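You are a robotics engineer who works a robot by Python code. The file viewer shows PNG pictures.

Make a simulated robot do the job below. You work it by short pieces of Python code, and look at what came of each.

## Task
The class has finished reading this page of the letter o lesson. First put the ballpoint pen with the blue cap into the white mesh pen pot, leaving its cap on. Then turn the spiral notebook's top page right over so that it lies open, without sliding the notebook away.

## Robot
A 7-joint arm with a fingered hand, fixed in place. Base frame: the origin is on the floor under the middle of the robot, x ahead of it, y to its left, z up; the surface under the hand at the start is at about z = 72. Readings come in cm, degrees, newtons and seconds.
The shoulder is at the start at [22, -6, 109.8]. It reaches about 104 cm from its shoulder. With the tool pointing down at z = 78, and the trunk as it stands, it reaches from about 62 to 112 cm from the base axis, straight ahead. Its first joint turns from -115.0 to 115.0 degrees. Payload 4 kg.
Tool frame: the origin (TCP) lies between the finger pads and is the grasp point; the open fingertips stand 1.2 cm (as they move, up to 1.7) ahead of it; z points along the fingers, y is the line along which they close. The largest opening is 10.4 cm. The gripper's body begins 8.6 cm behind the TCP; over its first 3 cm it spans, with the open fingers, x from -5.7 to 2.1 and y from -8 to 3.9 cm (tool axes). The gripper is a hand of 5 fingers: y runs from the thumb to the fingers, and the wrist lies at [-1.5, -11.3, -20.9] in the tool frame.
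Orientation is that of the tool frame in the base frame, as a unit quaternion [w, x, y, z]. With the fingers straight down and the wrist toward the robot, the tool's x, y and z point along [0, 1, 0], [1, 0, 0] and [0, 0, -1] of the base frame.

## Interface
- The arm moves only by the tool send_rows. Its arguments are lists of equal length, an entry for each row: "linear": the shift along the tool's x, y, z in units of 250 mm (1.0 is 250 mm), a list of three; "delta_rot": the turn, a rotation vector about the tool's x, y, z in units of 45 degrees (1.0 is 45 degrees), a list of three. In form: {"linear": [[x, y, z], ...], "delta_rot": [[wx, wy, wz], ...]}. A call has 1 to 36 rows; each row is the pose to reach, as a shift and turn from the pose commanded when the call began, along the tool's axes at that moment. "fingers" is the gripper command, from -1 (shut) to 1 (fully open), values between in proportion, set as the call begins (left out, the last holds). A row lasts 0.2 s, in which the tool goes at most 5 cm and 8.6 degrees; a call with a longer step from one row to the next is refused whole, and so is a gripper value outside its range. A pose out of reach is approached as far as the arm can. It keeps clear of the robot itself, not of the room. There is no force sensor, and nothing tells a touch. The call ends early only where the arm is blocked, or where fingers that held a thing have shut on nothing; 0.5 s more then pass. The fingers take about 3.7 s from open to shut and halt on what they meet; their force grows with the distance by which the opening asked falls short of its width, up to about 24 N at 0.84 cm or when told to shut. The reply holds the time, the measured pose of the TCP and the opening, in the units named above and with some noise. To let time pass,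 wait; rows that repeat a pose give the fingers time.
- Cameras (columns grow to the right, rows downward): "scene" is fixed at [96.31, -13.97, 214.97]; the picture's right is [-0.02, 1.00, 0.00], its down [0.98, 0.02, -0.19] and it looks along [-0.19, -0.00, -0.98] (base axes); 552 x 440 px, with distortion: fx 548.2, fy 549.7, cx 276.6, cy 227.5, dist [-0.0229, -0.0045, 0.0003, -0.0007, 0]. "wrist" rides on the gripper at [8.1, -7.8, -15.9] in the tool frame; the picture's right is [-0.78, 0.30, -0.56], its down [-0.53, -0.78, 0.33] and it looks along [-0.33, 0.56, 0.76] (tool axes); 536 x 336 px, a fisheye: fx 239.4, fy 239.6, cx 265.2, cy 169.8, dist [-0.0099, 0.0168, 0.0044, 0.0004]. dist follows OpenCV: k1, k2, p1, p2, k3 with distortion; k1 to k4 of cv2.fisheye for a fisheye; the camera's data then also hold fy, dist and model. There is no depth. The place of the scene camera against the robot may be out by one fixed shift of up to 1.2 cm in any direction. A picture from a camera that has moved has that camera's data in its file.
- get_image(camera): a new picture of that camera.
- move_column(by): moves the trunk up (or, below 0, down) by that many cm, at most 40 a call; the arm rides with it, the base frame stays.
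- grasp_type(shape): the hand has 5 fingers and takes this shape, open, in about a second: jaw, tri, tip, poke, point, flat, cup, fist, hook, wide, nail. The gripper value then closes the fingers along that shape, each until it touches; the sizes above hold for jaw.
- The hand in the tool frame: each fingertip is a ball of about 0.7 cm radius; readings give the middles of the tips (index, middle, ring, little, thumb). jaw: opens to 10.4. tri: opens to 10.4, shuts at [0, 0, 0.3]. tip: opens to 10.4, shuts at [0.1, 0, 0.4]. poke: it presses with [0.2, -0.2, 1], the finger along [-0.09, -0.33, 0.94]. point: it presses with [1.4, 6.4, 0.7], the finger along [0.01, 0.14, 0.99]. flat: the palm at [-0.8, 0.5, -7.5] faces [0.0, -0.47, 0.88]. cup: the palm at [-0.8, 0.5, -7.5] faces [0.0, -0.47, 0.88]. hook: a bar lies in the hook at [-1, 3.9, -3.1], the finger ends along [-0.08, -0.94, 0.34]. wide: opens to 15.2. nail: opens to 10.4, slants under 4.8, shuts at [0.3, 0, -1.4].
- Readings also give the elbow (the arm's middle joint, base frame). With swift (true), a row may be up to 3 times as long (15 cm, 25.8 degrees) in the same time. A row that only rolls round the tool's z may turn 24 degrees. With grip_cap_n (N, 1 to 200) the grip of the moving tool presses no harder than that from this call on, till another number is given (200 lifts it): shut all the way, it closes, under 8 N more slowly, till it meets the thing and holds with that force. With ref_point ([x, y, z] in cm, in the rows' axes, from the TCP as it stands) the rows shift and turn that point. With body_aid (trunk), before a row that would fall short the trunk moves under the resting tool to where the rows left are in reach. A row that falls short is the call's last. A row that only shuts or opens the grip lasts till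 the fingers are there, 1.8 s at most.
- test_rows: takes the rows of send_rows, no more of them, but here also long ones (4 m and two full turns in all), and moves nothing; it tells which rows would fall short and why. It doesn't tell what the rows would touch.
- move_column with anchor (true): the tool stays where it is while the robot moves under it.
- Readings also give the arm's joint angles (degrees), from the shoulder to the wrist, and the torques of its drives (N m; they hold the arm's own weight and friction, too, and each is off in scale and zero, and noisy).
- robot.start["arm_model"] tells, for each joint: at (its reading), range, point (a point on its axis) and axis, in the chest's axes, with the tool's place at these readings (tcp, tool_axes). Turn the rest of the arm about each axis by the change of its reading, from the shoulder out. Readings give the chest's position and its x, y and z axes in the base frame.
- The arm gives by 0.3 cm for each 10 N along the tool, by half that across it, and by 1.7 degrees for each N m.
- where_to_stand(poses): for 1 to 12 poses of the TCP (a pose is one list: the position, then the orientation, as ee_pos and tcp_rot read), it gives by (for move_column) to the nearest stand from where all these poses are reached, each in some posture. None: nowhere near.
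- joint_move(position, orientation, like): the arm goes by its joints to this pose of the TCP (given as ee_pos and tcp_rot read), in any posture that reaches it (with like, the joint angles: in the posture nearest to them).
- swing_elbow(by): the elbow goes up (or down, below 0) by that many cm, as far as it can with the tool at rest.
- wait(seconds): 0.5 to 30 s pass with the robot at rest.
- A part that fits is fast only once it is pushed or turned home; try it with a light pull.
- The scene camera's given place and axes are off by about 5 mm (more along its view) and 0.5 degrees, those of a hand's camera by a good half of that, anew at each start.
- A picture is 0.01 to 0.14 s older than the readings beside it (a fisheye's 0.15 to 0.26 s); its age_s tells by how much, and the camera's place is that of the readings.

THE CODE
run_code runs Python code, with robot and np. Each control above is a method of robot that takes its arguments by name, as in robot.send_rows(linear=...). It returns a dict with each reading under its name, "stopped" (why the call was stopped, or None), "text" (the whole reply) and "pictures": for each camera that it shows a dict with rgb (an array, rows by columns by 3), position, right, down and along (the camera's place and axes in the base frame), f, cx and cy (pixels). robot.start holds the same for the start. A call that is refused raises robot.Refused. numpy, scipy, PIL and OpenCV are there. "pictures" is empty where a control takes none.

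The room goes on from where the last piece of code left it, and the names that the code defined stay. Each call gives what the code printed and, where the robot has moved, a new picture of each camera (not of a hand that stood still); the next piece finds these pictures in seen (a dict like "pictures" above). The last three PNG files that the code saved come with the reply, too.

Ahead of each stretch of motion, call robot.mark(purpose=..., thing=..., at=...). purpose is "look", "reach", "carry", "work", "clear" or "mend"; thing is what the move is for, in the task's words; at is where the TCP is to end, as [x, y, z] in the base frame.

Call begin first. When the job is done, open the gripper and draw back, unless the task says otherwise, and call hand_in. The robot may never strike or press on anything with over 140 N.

Request:
begin()

```text
The code runs in /workdir/runs/start0.
time: 0.0
ee_pos: [73.05, -9.97, 112.64]
tcp_rot: [0.0, 0.706, 0.708, 0.0]
finger_gap: 10.37
shape: jaw
fingertips: [[0.57, 5.78, 0.28], [-1.12, 5.91, 0.38], [-2.81, 5.9, 0.04], [-4.31, 5.72, -1.88], [-0.04, -5.92, 0.2]]
joint angles: [52.2, 5.6, 46.8, 121.1, 0.2, 18.3, -7.0]
joint torques: [0.1, -9.7, 0.85, -8.83, 0.02, -0.82, 0.04]
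elbow: [28.66, -9.55, 151.98]
trunk travel left (down, up): [-63.3, 27.7]
chest position: [22.01, -0.0, 109.8]
chest axes: [[1.0, -0.0002, -0.0008], [0.0002, 1.0, 0.0003], [0.0008, -0.0003, 1.0]]
at 0 s; pictures: scene, wrist
```

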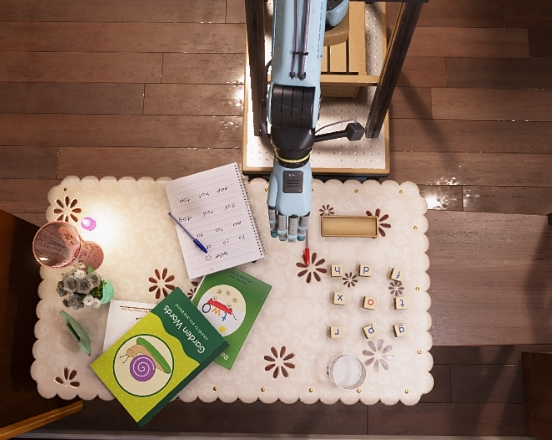

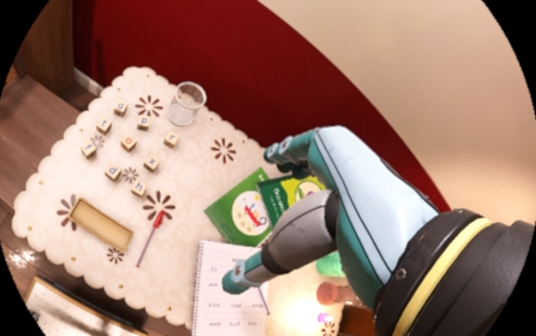

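```python
import numpy as np, cv2
from PIL import Image
s=robot.start
for k,v in s.items():
    if k not in('pictures',): print(k, v)
for c,p in s['pictures'].items():
    print(c,{k:(v if k!='rgb' else v.shape) for k,v in p.items()})
def crop(p,box,sc,name):
    im=Image.fromarray(p['rgb'] if isinstance(p,dict) else p).crop(box)
    im=im.resize((im.width*sc,im.height*sc),Image.LANCZOS); im.save(name)
crop(s['pictures']['scene'],(140,140,320,320),6,'a.png')
crop(s['pictures']['scene'],(0,140,460,440),3,'b.png')
crop(s['pictures']['wrist'],(0,0,536,336),3,'c.png')
```

```text
stopped None
text time: 0.0
ee_pos: [73.05, -9.97, 112.64]
tcp_rot: [0.0, 0.706, 0.708, 0.0]
finger_gap: 10.37
shape: jaw
fingertips: [[0.57, 5.78, 0.28], [-1.12, 5.91, 0.38], [-2.81, 5.9, 0.04], [-4.31, 5.72, -1.88], [-0.04, -5.92, 0.2]]
joint angles: [52.2, 5.6, 46.8, 121.1, 0.2, 18.3, -7.0]
joint torques: [0.1, -9.7, 0.85, -8.83, 0.02, -0.82, 0.04]
elbow: [28.66, -9.55, 151.98]
trunk travel left (down, up): [-63.3, 27.7]
chest position: [22.01, -0.0, 109.8]
chest axes: [[1.0, -0.0002, -0.0008], [0.0002, 1.0, 0.0003], [0.0008, -0.0003, 1.0]]
time 0.0
ee_pos [73.05, -9.97, 112.64]
tcp_rot [0.0, 0.706, 0.708, 0.0]
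finger_gap 10.37
shape jaw
fingertips [[0.57, 5.78, 0.28], [-1.12, 5.91, 0.38], [-2.81, 5.9, 0.04], [-4.31, 5.72, -1.88], [-0.04, -5.92, 0.2]]
joint angles [52.2, 5.6, 46.8, 121.1, 0.2, 18.3, -7.0]
joint torques [0.1, -9.7, 0.85, -8.83, 0.02, -0.82, 0.04]
elbow [28.66, -9.55, 151.98]
trunk travel left (down, up) [-63.3, 27.7]
chest position [22.01, -0.0, 109.8]
chest axes [[1.0, -0.0002, -0.0008], [0.0002, 1.0, 0.0003], [0.0008, -0.0003, 1.0]]
arm_model {'at': [52.19, 5.58, 46.81, 121.05, 0.18, 18.32, -7.02], 'range': [[-112.0, 112.0], [-18.0, 155.0], [-147.0, 147.0], [2.0, 147.0], [-164.0, 164.0], [-115.0, 115.0], [-172.0, 172.0]], 'point': [[-0.08, -5.97, -9.94], [-0.09, -5.96, 0.06], [0.66, -6.94, 12.72], [6.39, -9.58, 41.99], [18.52, -10.49, 38.42], [39.51, -11.48, 23.85], [43.72, -11.49, 18.26]], 'axis': [[0.0008, -0.0003, -1.0], [0.7901, 0.613, 0.0004], [0.0588, -0.0765, 0.9953], [0.0959, 0.9929, 0.0707], [0.8209, -0.0388, -0.5698], [0.0977, 0.9925, 0.0733], [0.6024, -0.0004, -0.7982]], 'slides': [False, False, False, False, False, False, False], 'tcp': [50.87, -9.99, 2.94], 'tool_axes': [[0.0001, 1.0, -0.0003], [1.0, -0.0001, 0.0008], [0.0008, -0.0003, -1.0]]}
scene {'position': array([ 96.31, -13.97, 214.97]), 'right': array([-0.0158,  0.9999,  0.    ]), 'down': array([ 0.9815,  0.0155, -0.1908]), 'along': array([-0.1908, -0.003 , -0.9816]), 'f': 548.2, 'cx': 276.6, 'cy': 227.5, 'fy': 549.7, 'dist': array([-0.0229, -0.0045,  0.0003, -0.0007,  0.    ]), 'model': 'radial', 'age_s': 0.088, 'rgb': (440, 552, 3)}
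wrist {'position': array([ 65.36,  -1.98, 128.5 ]), 'right': array([ 0.2952, -0.7769,  0.5562]), 'down': array([-0.7774, -0.5336, -0.3329]), 'along': array([ 0.5553, -0.3341, -0.7615]), 'f': 239.4, 'cx': 265.2, 'cy': 169.8, 'fy': 239.6, 'dist': array([-0.0099,  0.0168,  0.0044,  0.0004]), 'model': 'fisheye', 'age_s': 0.189, 'rgb': (336, 536, 3)}
at 0 s; pictures: a.png, b.png, c.png
```

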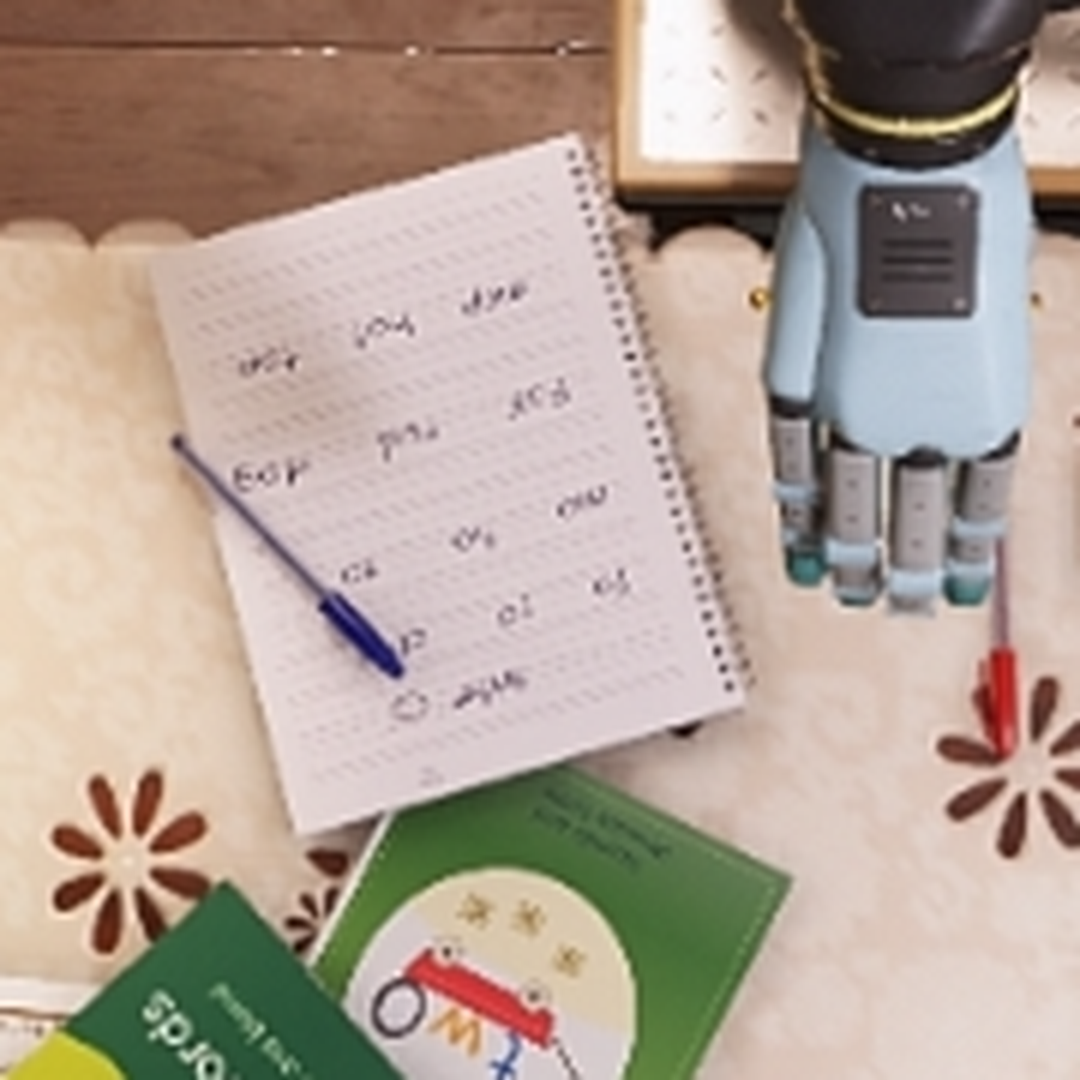

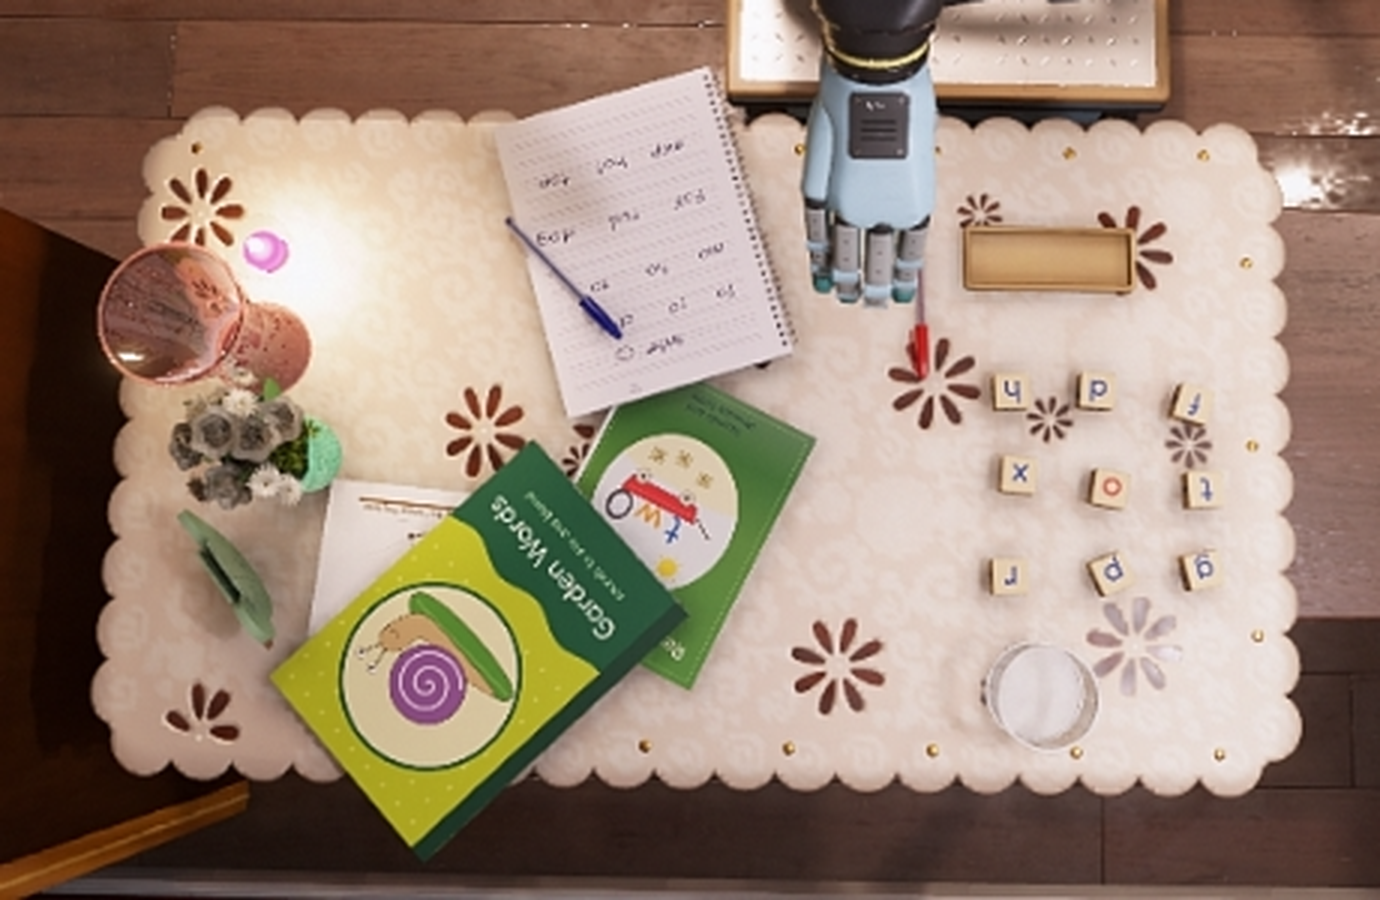

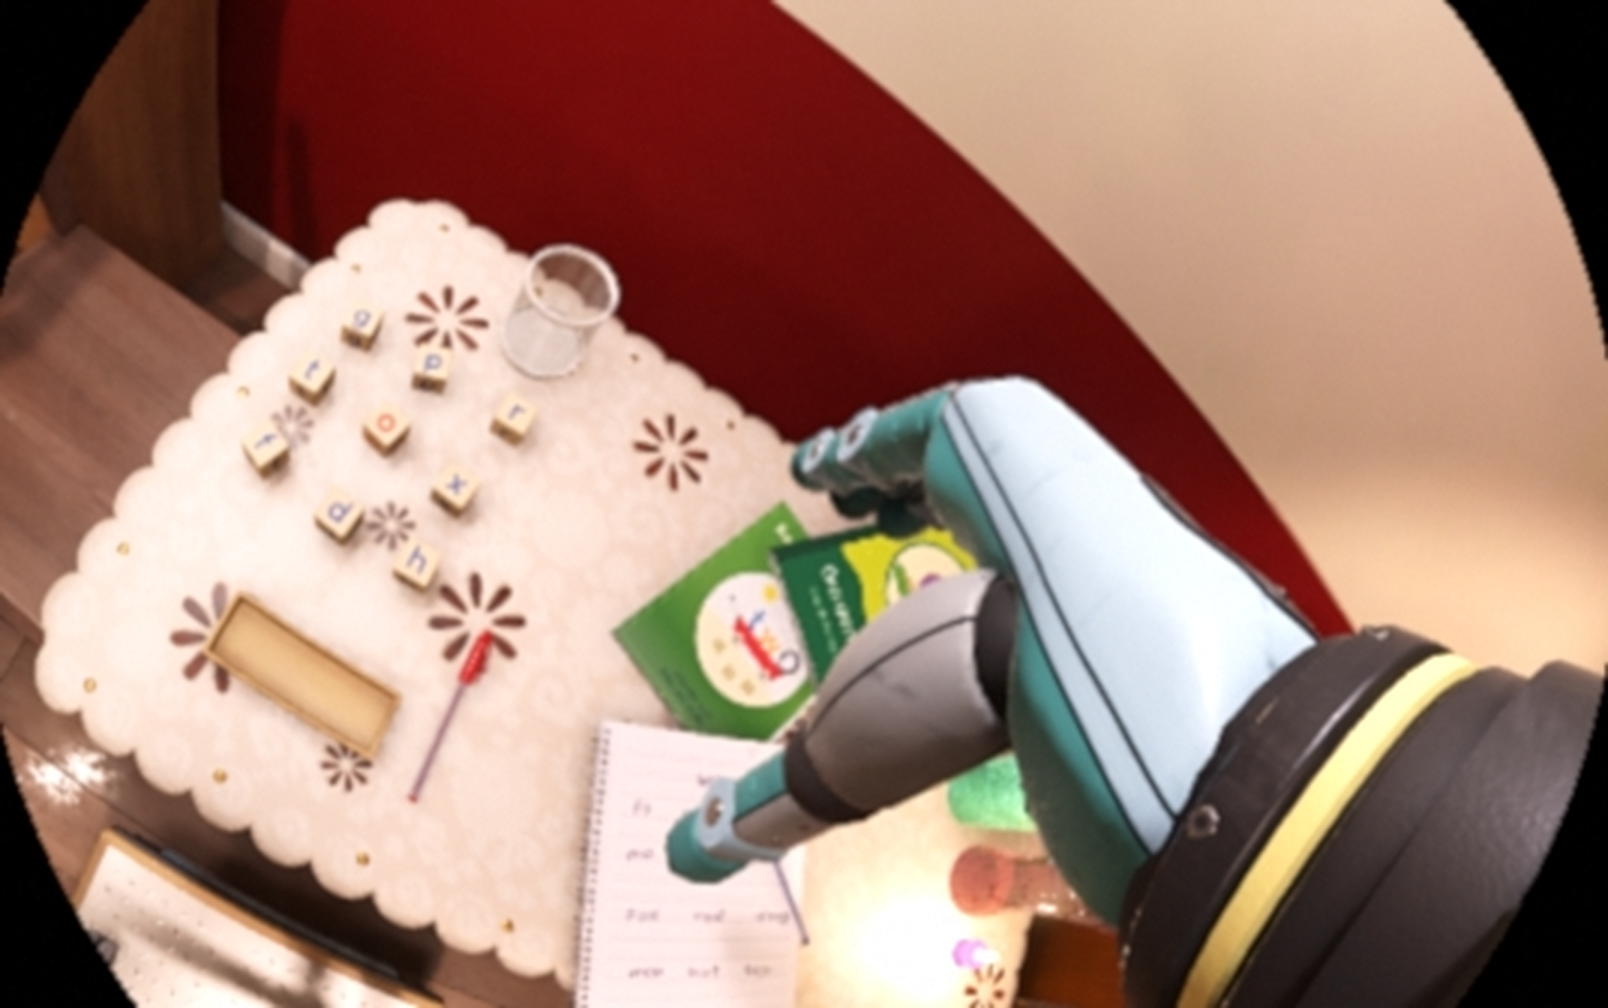

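```python
from scipy.spatial.transform import Rotation as R
def ray(p,uv):
    K=np.array([[p['f'],0,p['cx']],[0,p['fy'],p['cy']],[0,0,1.]])
    pts=np.array(uv,float).reshape(-1,1,2)
    if p['model']=='fisheye':
        x=(pts[:,0,0]-p['cx'])/p['f']; y=(pts[:,0,1]-p['cy'])/p['fy']
        td=np.hypot(x,y); t=td.copy(); k=p['dist']
        for _ in range(20):
            t=td/(1+k[0]*t**2+k[1]*t**4+k[2]*t**6+k[3]*t**8)
        d=np.stack([np.sin(t)*x/np.maximum(td,1e-9),np.sin(t)*y/np.maximum(td,1e-9),np.cos(t)],1)
    else:
        u=cv2.undistortPoints(pts,K,np.array(p['dist']))[:,0]
        d=np.c_[u,np.ones(len(u))]
    M=np.array([p['right'],p['down'],p['along']])
    d=d@M; d/=np.linalg.norm(d,axis=1)[:,None]
    return d if np.ndim(uv)>1 else d[0]
def onz(p,uv,z):
    d=ray(p,uv); o=np.array(p['position'])
    return o+d*((z-o[2])/d[...,2:3])
def proj(p,X):
    X1=np.atleast_2d(np.array(X,float))
    M=np.array([p['right'],p['down'],p['along']])
    c=(X1-p['position'])@M.T; k=p['dist']
    if p['model']=='fisheye':
        r=np.hypot(c[:,0],c[:,1]); t=np.arctan2(r,c[:,2])
        td=t*(1+k[0]*t**2+k[1]*t**4+k[2]*t**6+k[3]*t**8)
        x=td*c[:,0]/r; y=td*c[:,1]/r
    else:
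        a=c[:,0]/c[:,2]; b=c[:,1]/c[:,2]; r2=a*a+b*b
        f=1+k[0]*r2+k[1]*r2**2+k[4]*r2**3
        x=a*f+2*k[2]*a*b+k[3]*(r2+2*a*a); y=b*f+k[2]*(r2+2*b*b)+2*k[3]*a*b
    o=np.c_[p['f']*x+p['cx'],p['fy']*y+p['cy']]
    return o if np.ndim(X)>1 else o[0]
def tri(obs):
    A=np.zeros((3,3));b=np.zeros(3)
    for p,uv in obs:
        d=ray(p,uv);P=np.eye(3)-np.outer(d,d);A+=P;b+=P@p['position']
    X=np.linalg.solve(A,b)
    return X,[np.round(proj(p,X)-uv,1) for p,uv in obs]
def grab(cam,n=6):
    ims=[]
    for i in range(n):
        r=robot.get_image(camera=cam); p=r['pictures'][cam]; ims.append(p['rgb'].astype(float))
    p=dict(p); p['rgb']=np.clip(np.mean(ims,0),0,255).astype(np.uint8); return p
def zoom(p,box,sc,name,pts=None,grid=10,gamma=1):
    from PIL import ImageDraw
    a=p['rgb']
    if gamma!=1: a=(255*(a/255.)**gamma).astype(np.uint8)
    im=Image.fromarray(a).crop(box); im=im.resize((im.width*sc,im.height*sc),Image.BICUBIC)
    d=ImageDraw.Draw(im)
    if grid:
        for u in range((box[0]//grid+1)*grid,box[2],grid):
            x=(u-box[0]+.5)*sc; d.line([x,0,x,8],fill=(0,0,255)); d.text((x+2,8),str(u),fill=(0,0,255))
        for v in range((box[1]//grid+1)*grid,box[3],grid):
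            y=(v-box[1]+.5)*sc; d.line([0,y,8,y],fill=(0,0,255)); d.text((10,y-5),str(v),fill=(0,0,255))
    if pts is not None:
        for u,v in np.atleast_2d(pts):
            x=(u-box[0]+.5)*sc;y=(v-box[1]+.5)*sc; d.ellipse([x-3,y-3,x+3,y+3],outline=(255,0,0))
    im.save(name)
np.set_printoptions(precision=2,suppress=True)
S0=grab('scene');W0=grab('wrist')
zoom(S0,(155,150,275,290),8,'a.png',gamma=1.6)
zoom(S0,(280,170,440,420),5,'b.png',gamma=1.6)
zoom(W0,(0,60,290,336),5,'c.png',gamma=1.6)
```

```text
at 0 s; pictures: a.png, b.png, c.png
```

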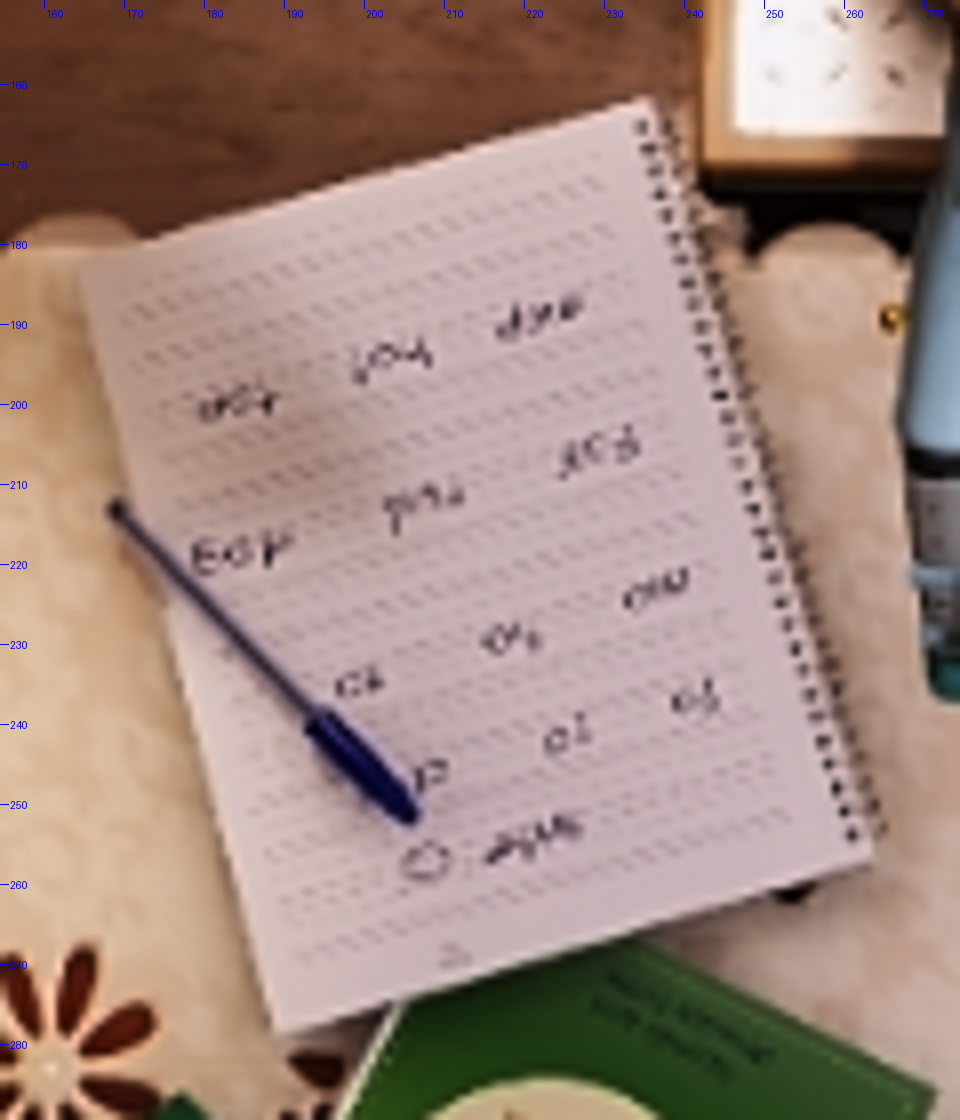

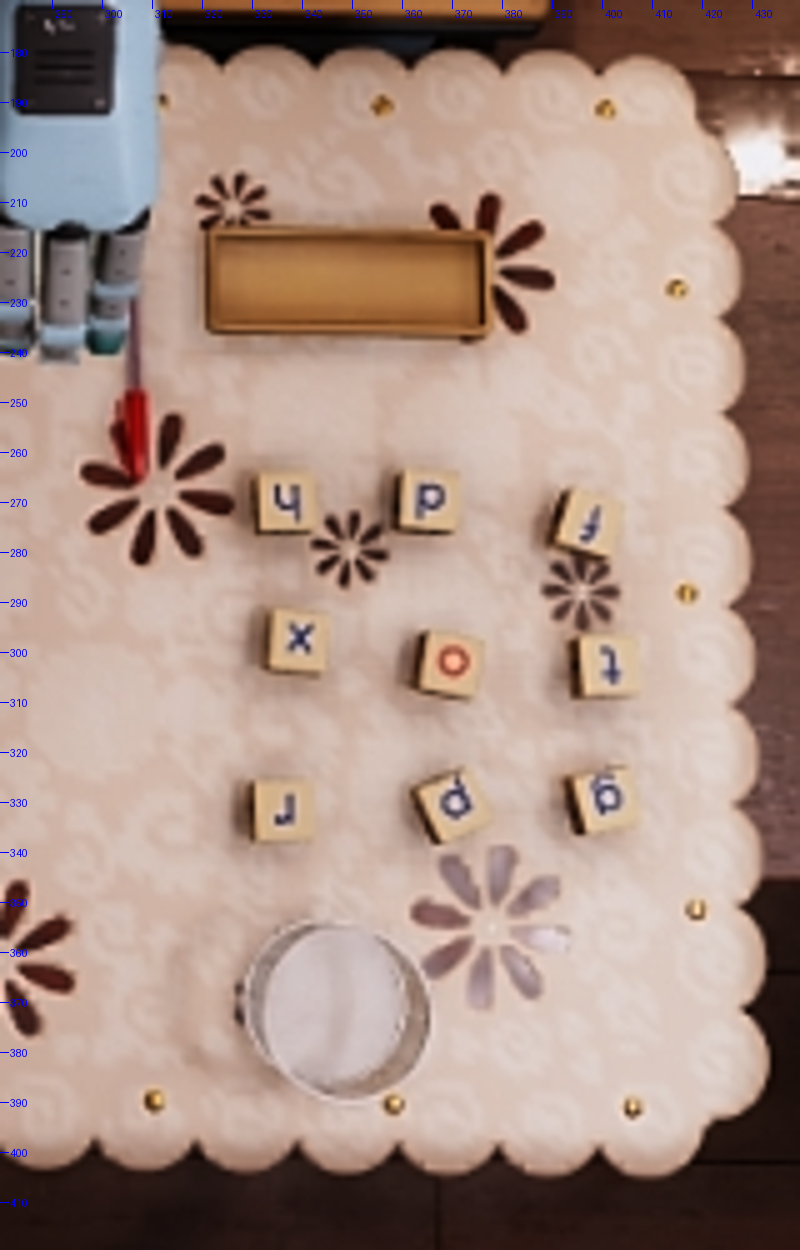

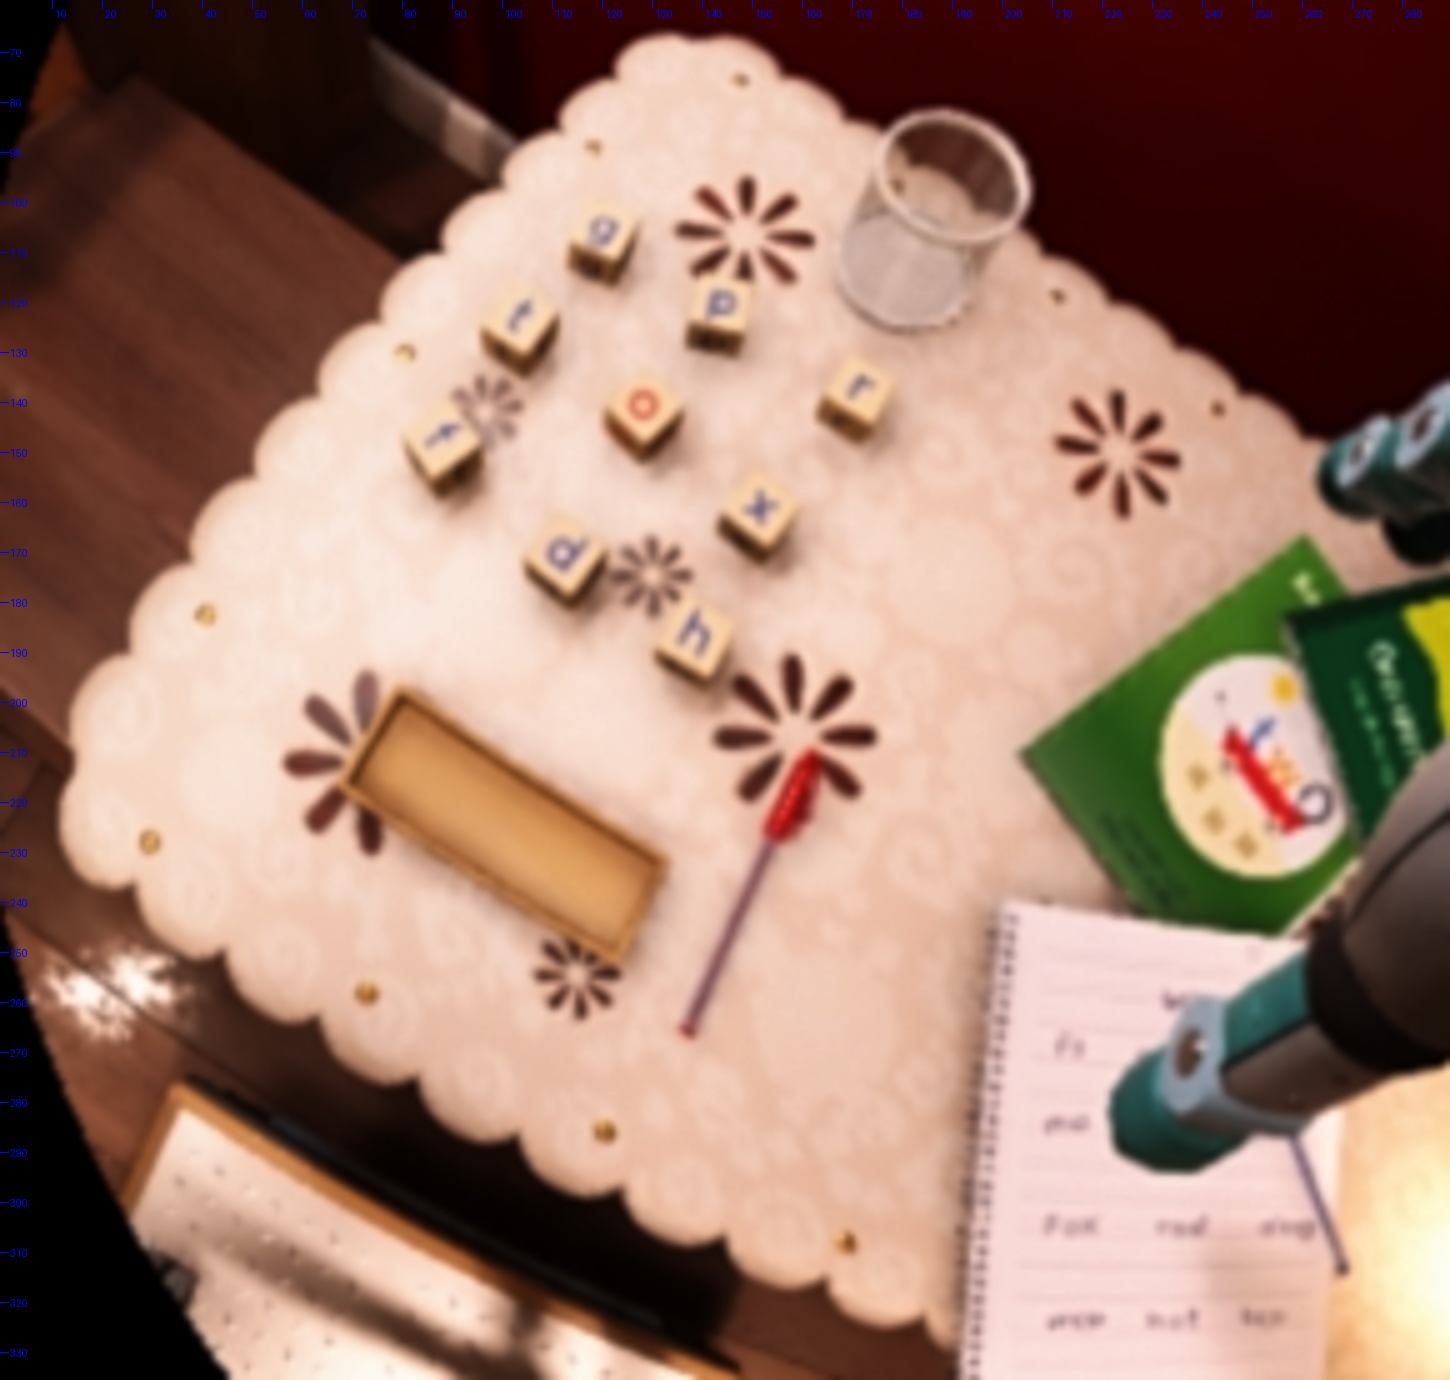

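```python
def Z(box,sc): return lambda x,y: np.array([x/sc+box[0]-.5,y/sc+box[1]-.5])
a=Z((155,150),8);b=Z((280,170),5);c=Z((0,60),5)
pairs={'flower1':(b(157,489),c(795,735)),'fl2':(b(350,549),c(652,577)),'fl3':(b(491,927),c(745,236)),'fl4':(b(233,210),c(578,975)),
'stud1':(b(382,105),c(367,993)),'stud2':(b(606,109),c(150,842)),'stud3':(b(677,289),c(205,614)),'stud4':(b(687,594),c(405,353)),'stud5':(b(696,910),c(594,147)),'stud6':(b(633,1107),c(741,79)),'stud7':(b(154,1101),c(1058,296)),
'penend':(a(116,510),c(1343,1270)),'nbcorner':(a(873,860),c(1003,899)),'green':(a(936,1092),c(1019,752)),'pottop':(b(337,1011),c(952,177)),'o':(b(454,661),c(643,405)),'redtip':(b(136,480),c(815,752))}
for k,(u,v) in pairs.items():
    X,e=tri([(S0,u),(W0,v)]); print(k,X,e, onz(S0,u,72),onz(W0,v,72))
for nm,uv in dict(c1=a(78,262),c2=a(648,97),c3=a(873,860),c4=a(277,1034),pe=a(112,505),pc=a(417,824),cap0=a(317,716)).items():
    print(nm,onz(S0,uv,73))
```

```text
flower1 [79.39 -4.87 74.3 ] [array([2. , 0.6]), array([1.6, 1.7])] [78.97 -5.25 72.  ] [80.14 -4.46 72.  ]
fl2 [82.19  4.82 74.34] [array([ 1.1, -0. ]), array([0.9, 0.7])] [81.96  4.84 72.  ] [82.93  5.4  72.  ]
fl3 [101.01  11.89  73.21] [array([ 0.9, -0.1]), array([0.7, 0.5])] [101.08  11.88  72.  ] [101.79  12.44  72.  ]
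fl4 [65.05 -1.22 76.27] [array([1.6, 0.5]), array([1.4, 1.5])] [63.97 -1.24 72.  ] [65.15 -0.73 72.  ]
stud1 [60.39  5.65 80.8 ] [array([ 0.5, -0.1]), array([0.6, 0.3])] [58.05  6.8  72.  ] [59.45  7.21 72.  ]
stud2 [59.69 17.45 77.18] [array([-0.9,  0.8]), array([-1.5,  0.2])] [58.08 18.89 72.  ] [59.35 19.12 72.  ]
stud3 [68.69 21.36 75.57] [array([-0.5,  0.3]), array([-0.7, -0. ])] [67.88 22.41 72.  ] [69.01 22.78 72.  ]
stud4 [84.22 21.87 74.09] [array([-0.1,  0. ]), array([-0.1,  0. ])] [84.04 22.42 72.  ] [84.95 22.76 72.  ]
stud5 [100.02  22.12  73.5 ] [array([ 0.5, -0.1]), array([0.3, 0.2])] [100.09  22.38  72.  ] [100.95  22.91  72.  ]
stud6 [109.68  18.8   73.28] [array([ 0.8, -0.1]), array([0.5, 0.4])] [109.83  18.9   72.  ] [110.69  19.48  72.  ]
stud7 [109.84  -4.83  73.06] [array([2. , 0.3]), array([1.2, 1.2])] [109.86  -5.26  72.  ] [110.79  -4.38  72.  ]
penend [ 66.14 -42.59  73.1 ] [array([1.4, 3. ]), array([0.7, 2.9])] [ 65.1  -43.21  72.  ] [ 66.91 -42.86  72.  ]
nbcorner [ 77.21 -17.04  74.57] [array([2.3, 1.6]), array([1.6, 2.6])] [ 76.45 -17.69  72.  ] [ 78.16 -17.12  72.  ]
green [ 84.44 -14.92  73.76] [array([2.1, 1.1]), array([1.5, 2.1])] [ 84.01 -15.49  72.  ] [ 85.32 -14.75  72.  ]
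pottop [104.68   3.29  82.46] [array([2.6, 0. ]), array([1.8, 1.5])] [105.34   3.99  72.  ] [113.69   5.24  72.  ]
o [87.95  9.55 76.93] [array([ 0.8, -0.1]), array([0.6, 0.5])] [87.67 10.19 72.  ] [90.1  10.86 72.  ]
redtip [79.03 -6.   74.88] [array([2. , 0.6]), array([1.5, 1.8])] [78.52 -6.35 72.  ] [79.93 -5.69 72.  ]
c1 [ 56.85 -44.74  73.  ]
c2 [ 50.81 -25.79  73.  ]
c3 [ 76.59 -17.67  73.  ]
c4 [ 82.57 -36.86  73.  ]
pe [ 65.16 -43.15  73.  ]
pc [ 75.65 -32.6   73.  ]
cap0 [ 72.13 -36.03  73.  ]
at 0 s; pictures: none, as the robot has not moved
```

```python
from scipy.spatial.transform import Slerp
def q2R(q): return R.from_quat([q[1],q[2],q[3],q[0]])
def R2q(r): q=r.as_quat(); return [float(q[3]),float(q[0]),float(q[1]),float(q[2])]
R0=R.from_matrix(np.array([[0,1,0],[1,0,0],[0,0,-1.]]).T)
def Rz(d): return R.from_euler('z',d,degrees=True)
def Ry(d): return R.from_euler('y',d,degrees=True)
def Rx(d): return R.from_euler('x',d,degrees=True)
cmd=[np.array([73.0,-10.0,112.7]),R0]
def mkrows(poses,frm=None):
    p0,r0=frm or cmd
    lin=[(r0.inv().apply(np.array(p)-p0)/25).tolist() for p,r in poses]
    rot=[(np.degrees((r0.inv()*r).as_rotvec())/45).tolist() for p,r in poses]
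    return dict(linear=lin,delta_rot=rot)
def path(wps,v=3.5,w=7.0,frm=None,ease=True,smooth=0.25):
    # waypoints -> rows with rounded corners and eased ends
    P=[frm or cmd]+list(wps)
    ps=np.array([np.array(p,float) for p,r in P]); rs=R.concatenate([r for p,r in P])
    d=[max(np.linalg.norm(ps[i+1]-ps[i])/v,np.degrees((rs[i].inv()*rs[i+1]).magnitude())/w,1e-6) for i in range(len(P)-1)]
    T=np.r_[0,np.cumsum(d)]; sl=Slerp(T,rs)
    n=int(np.ceil(T[-1]))+(2 if ease and T[-1]>2 else 0)
    sp=np.ones(n)
    if ease and n>4: sp[[0,-1]]=.35; sp[[1,-2]]=.7
    t=np.cumsum(sp)/sp.sum()*T[-1]; t=np.clip(t,0,T[-1])
    h0=smooth*min(d) if len(d)>1 else 0
    out=[]
    for x in t:
        h=min(h0,x,T[-1]-x); tt=np.clip(x+np.linspace(-h,h,9),0,T[-1])
        out.append((np.array([np.interp(tt,T,ps[:,k]).mean() for k in range(3)]),sl(tt).mean()))
    return out
log=[]
def send(poses,**kw):
    global cmd,last
    for i in range(0,len(poses),36):
        ch=poses[i:i+36]
        r=robot.send_rows(**mkrows(ch),**kw); last=r; log.append(r)
        cmd=[np.array(ch[-1][0],float),ch[-1][1]]
        if r['stopped']:
            print('STOPPED',r['text']); return r
    print('t',r['time'],'pos',r['ee_pos'],'cmd',cmd[0],'roterr',np.degrees((cmd[1].inv()*q2R(r['tcp_rot'])).as_rotvec()),'gap',r['finger_gap'],'\n tips',r['fingertips'],'\n q',r['joint angles'],'tq',r['joint torques'],'elbow',r['elbow'])
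    return r
def test(poses):
    r=robot.test_rows(**mkrows(poses)); print(r['text']); return r
Rg=Rz(-45)*R0
pg=np.array([71,-37.5,74])
test([(pg+[0,0,15],Rg),(pg,Rg)])
for sgn in (1,-1):
  for yaw in (-90,-60,-30,0,30,60,90):
    Rp=Rz(yaw)*R0*Ry(sgn*60)
    r=robot.where_to_stand(poses=[[105,4,84]+R2q(Rp)])
    print(sgn,yaw,Rp.as_matrix().T.round(2).tolist(),r['text'][:200])
```

```text
every row is in reach
fingertips at the last pose, as now bent (base frame): [[75.5, -41.2, 73.7], [74.4, -42.5, 73.6], [73.2, -43.7, 74.0], [72.0, -44.6, 75.9], [66.8, -33.4, 73.8]]
1 -90 [[0.5, 0.0, 0.87], [0.0, -1.0, 0.0], [0.87, 0.0, -0.5]] by: -20.0
1 -60 [[0.43, 0.25, 0.87], [0.5, -0.87, 0.0], [0.75, 0.43, -0.5]] by: 0.0
1 -30 [[0.25, 0.43, 0.87], [0.87, -0.5, 0.0], [0.43, 0.75, -0.5]] by: -10.0
1 0 [[0.0, 0.5, 0.87], [1.0, 0.0, 0.0], [0.0, 0.87, -0.5]] by: -20.0
1 30 [[-0.25, 0.43, 0.87], [0.87, 0.5, -0.0], [-0.43, 0.75, -0.5]] by: None
1 60 [[-0.43, 0.25, 0.87], [0.5, 0.87, -0.0], [-0.75, 0.43, -0.5]] by: None
1 90 [[-0.5, 0.0, 0.87], [0.0, 1.0, -0.0], [-0.87, 0.0, -0.5]] by: None
-1 -90 [[0.5, 0.0, -0.87], [0.0, -1.0, -0.0], [-0.87, -0.0, -0.5]] by: None
-1 -60 [[0.43, 0.25, -0.87], [0.5, -0.87, -0.0], [-0.75, -0.43, -0.5]] by: None
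-1 -30 [[0.25, 0.43, -0.87], [0.87, -0.5, 0.0], [-0.43, -0.75, -0.5]] by: None
-1 0 [[0.0, 0.5, -0.87], [1.0, 0.0, 0.0], [0.0, -0.87, -0.5]] by: -20.0
-1 30 [[-0.25, 0.43, -0.87], [0.87, 0.5, 0.0], [0.43, -0.75, -0.5]] by: -20.0
-1 60 [[-0.43, 0.25, -0.87], [0.5, 0.87, 0.0], [0.75, -0.43, -0.5]] by: 0.0
-1 90 [[-0.5, 0.0, -0.87], [0.0, 1.0, 0.0], [0.87, -0.0, -0.5]] by: -10.0
at 0 s; pictures: scene, wrist
```

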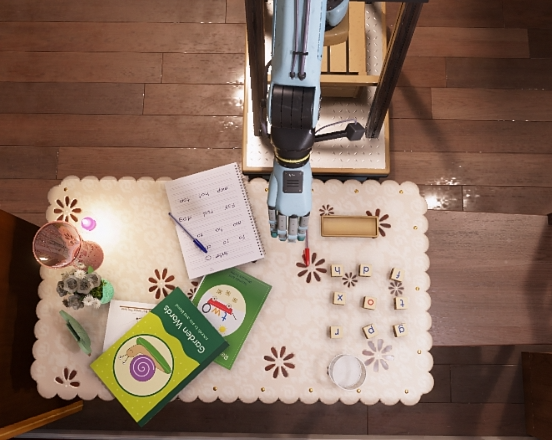

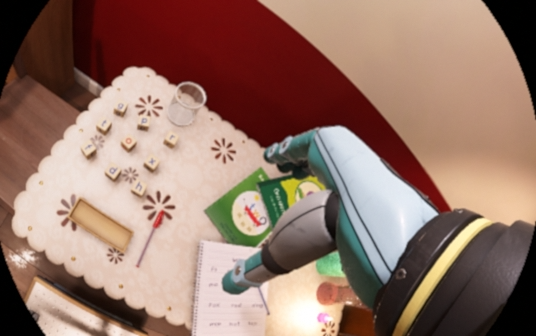

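```python
robot.mark(purpose='reach',thing='ballpoint pen with the blue cap',at=[70.5,-37.8,74.5])
r=robot.grasp_type(shape='nail'); print(r['text'])
def fg(g,full=10.4): return 2*g/full-1
send(path([([70.5,-37.0,90],Rg)],v=4.2),fingers=fg(3.0))
S1=grab('scene');W1=grab('wrist')
zoom(W1,(0,0,536,336),3,'c.png',gamma=1.6,grid=20)
```

```text
time: 0.9
ee_pos: [73.03, -9.93, 112.65]
tcp_rot: [-0.001, 0.706, 0.708, -0.001]
finger_gap: 10.34
shape: nail
fingertips: [[0.09, 5.74, 0.31], [-0.93, -0.44, -4.13], [-2.51, -0.84, -4.95], [-3.47, -0.95, -5.5], [-0.04, -5.92, 0.2]]
joint angles: [52.2, 5.5, 46.8, 121.1, 0.2, 18.4, -7.0]
joint torques: [-0.15, -9.79, 0.67, -9.23, -0.03, -0.78, 0.04]
elbow: [28.66, -9.55, 151.98]
trunk travel left (down, up): [-63.3, 27.7]
chest position: [22.01, 0.01, 109.8]
chest axes: [[1.0, 0.0, -0.0008], [0.0, 1.0, 0.0003], [0.0008, -0.0003, 1.0]]
t 4.5 pos [70.48, -37.07, 90.13] cmd [ 70.5 -37.   90. ] roterr [ 0.24 -0.27  0.08] gap 3.06 
 tips [[0.18, 2.24, -1.42], [-0.87, -0.38, -4.61], [-2.5, -0.76, -5.56], [-3.62, -0.91, -6.11], [0.25, -2.3, -1.55]] 
 q [11.3, 35.0, -24.5, 121.8, -17.1, -10.5, 35.6] tq [-0.31, -21.28, -2.65, -5.69, 0.15, -0.54, -0.02] elbow [48.41, -12.77, 142.33]
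at 5 s; pictures: scene, wrist, c.png
```

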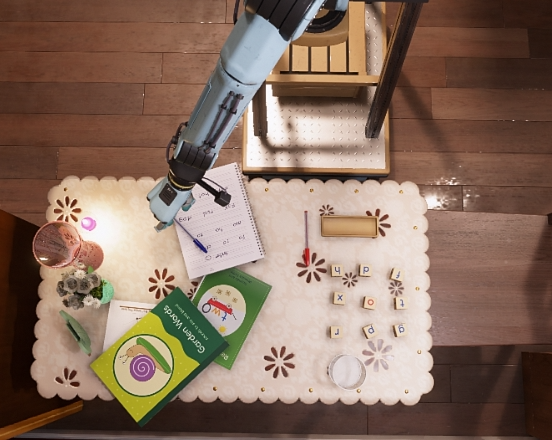

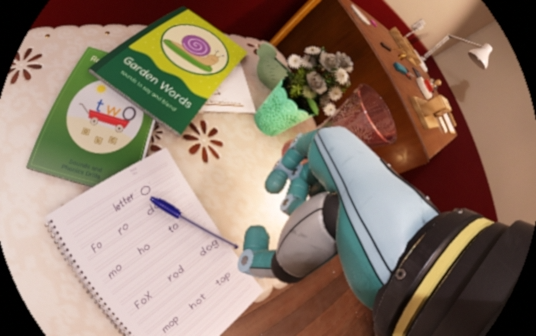

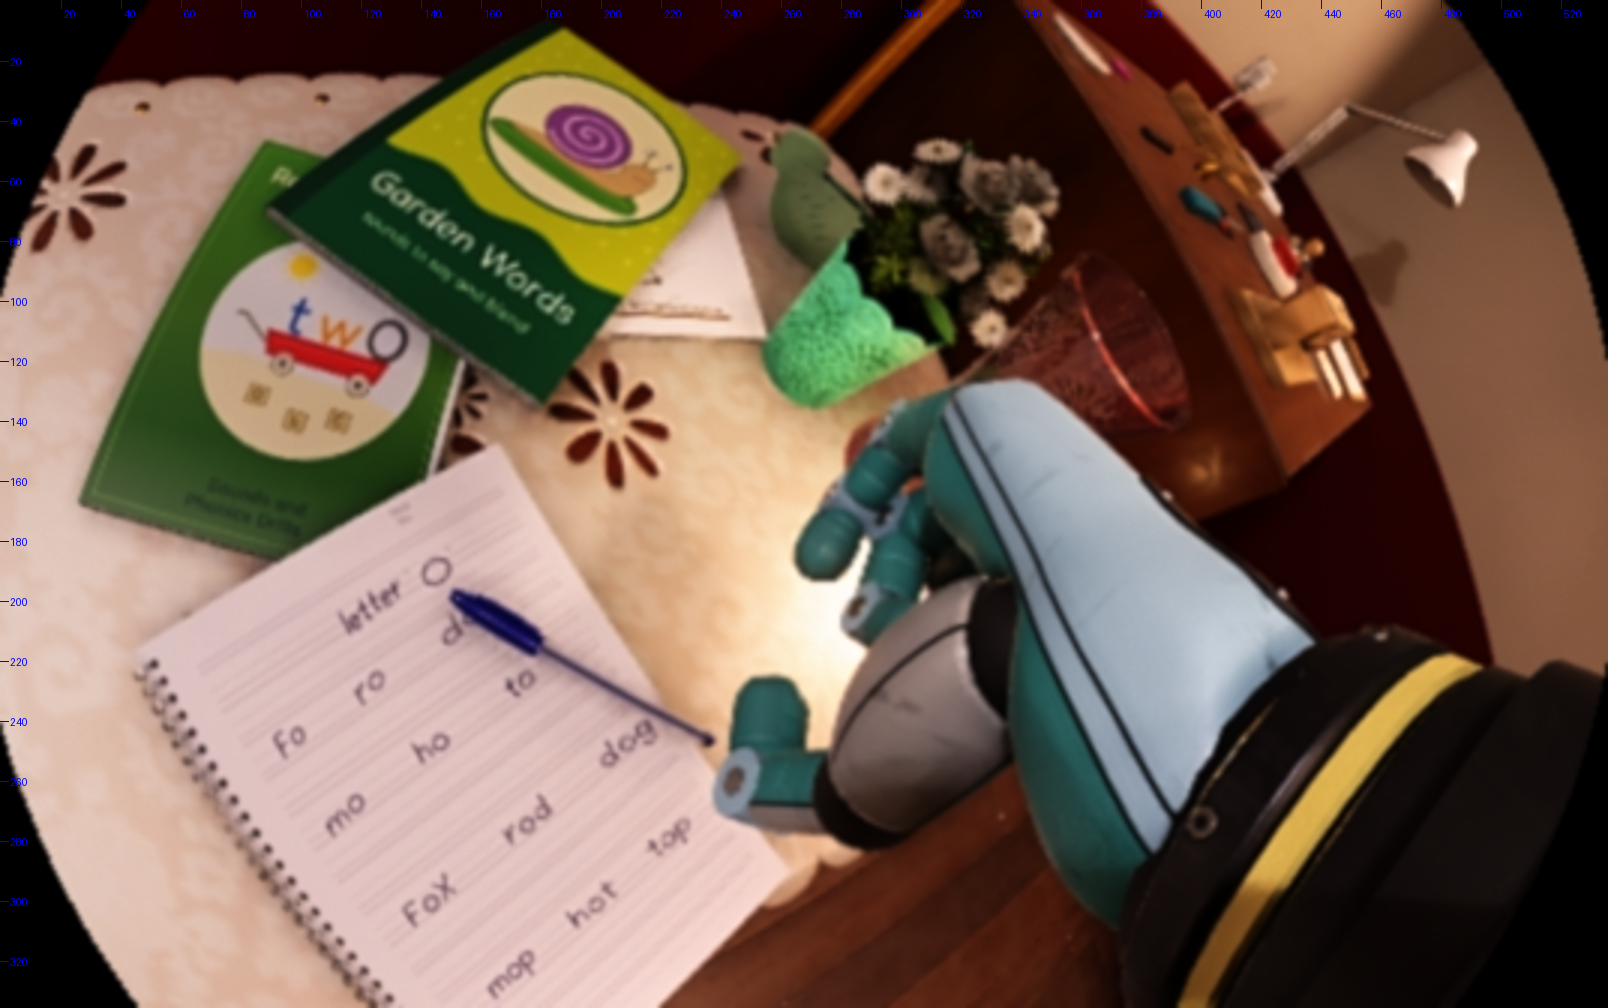

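```python
zoom(W1,(0,10,200,230),6,'a.png',gamma=1.3)
zoom(W1,(120,110,310,336),6,'b.png',gamma=1.6)
zoom(S1,(130,230,330,410),7,'c.png',gamma=1.3)
print({k:v for k,v in W1.items() if k!='rgb'})
```

```text
{'position': array([ 70.75, -25.73, 106.1 ]), 'right': array([-0.34, -0.76,  0.56]), 'down': array([-0.93,  0.17, -0.33]), 'along': array([ 0.15, -0.63, -0.76]), 'f': 239.4, 'cx': 265.2, 'cy': 169.8, 'fy': 239.6, 'dist': array([-0.01,  0.02,  0.  ,  0.  ]), 'model': 'fisheye', 'age_s': 0.18}
at 5 s; pictures: a.png, b.png, c.png
```

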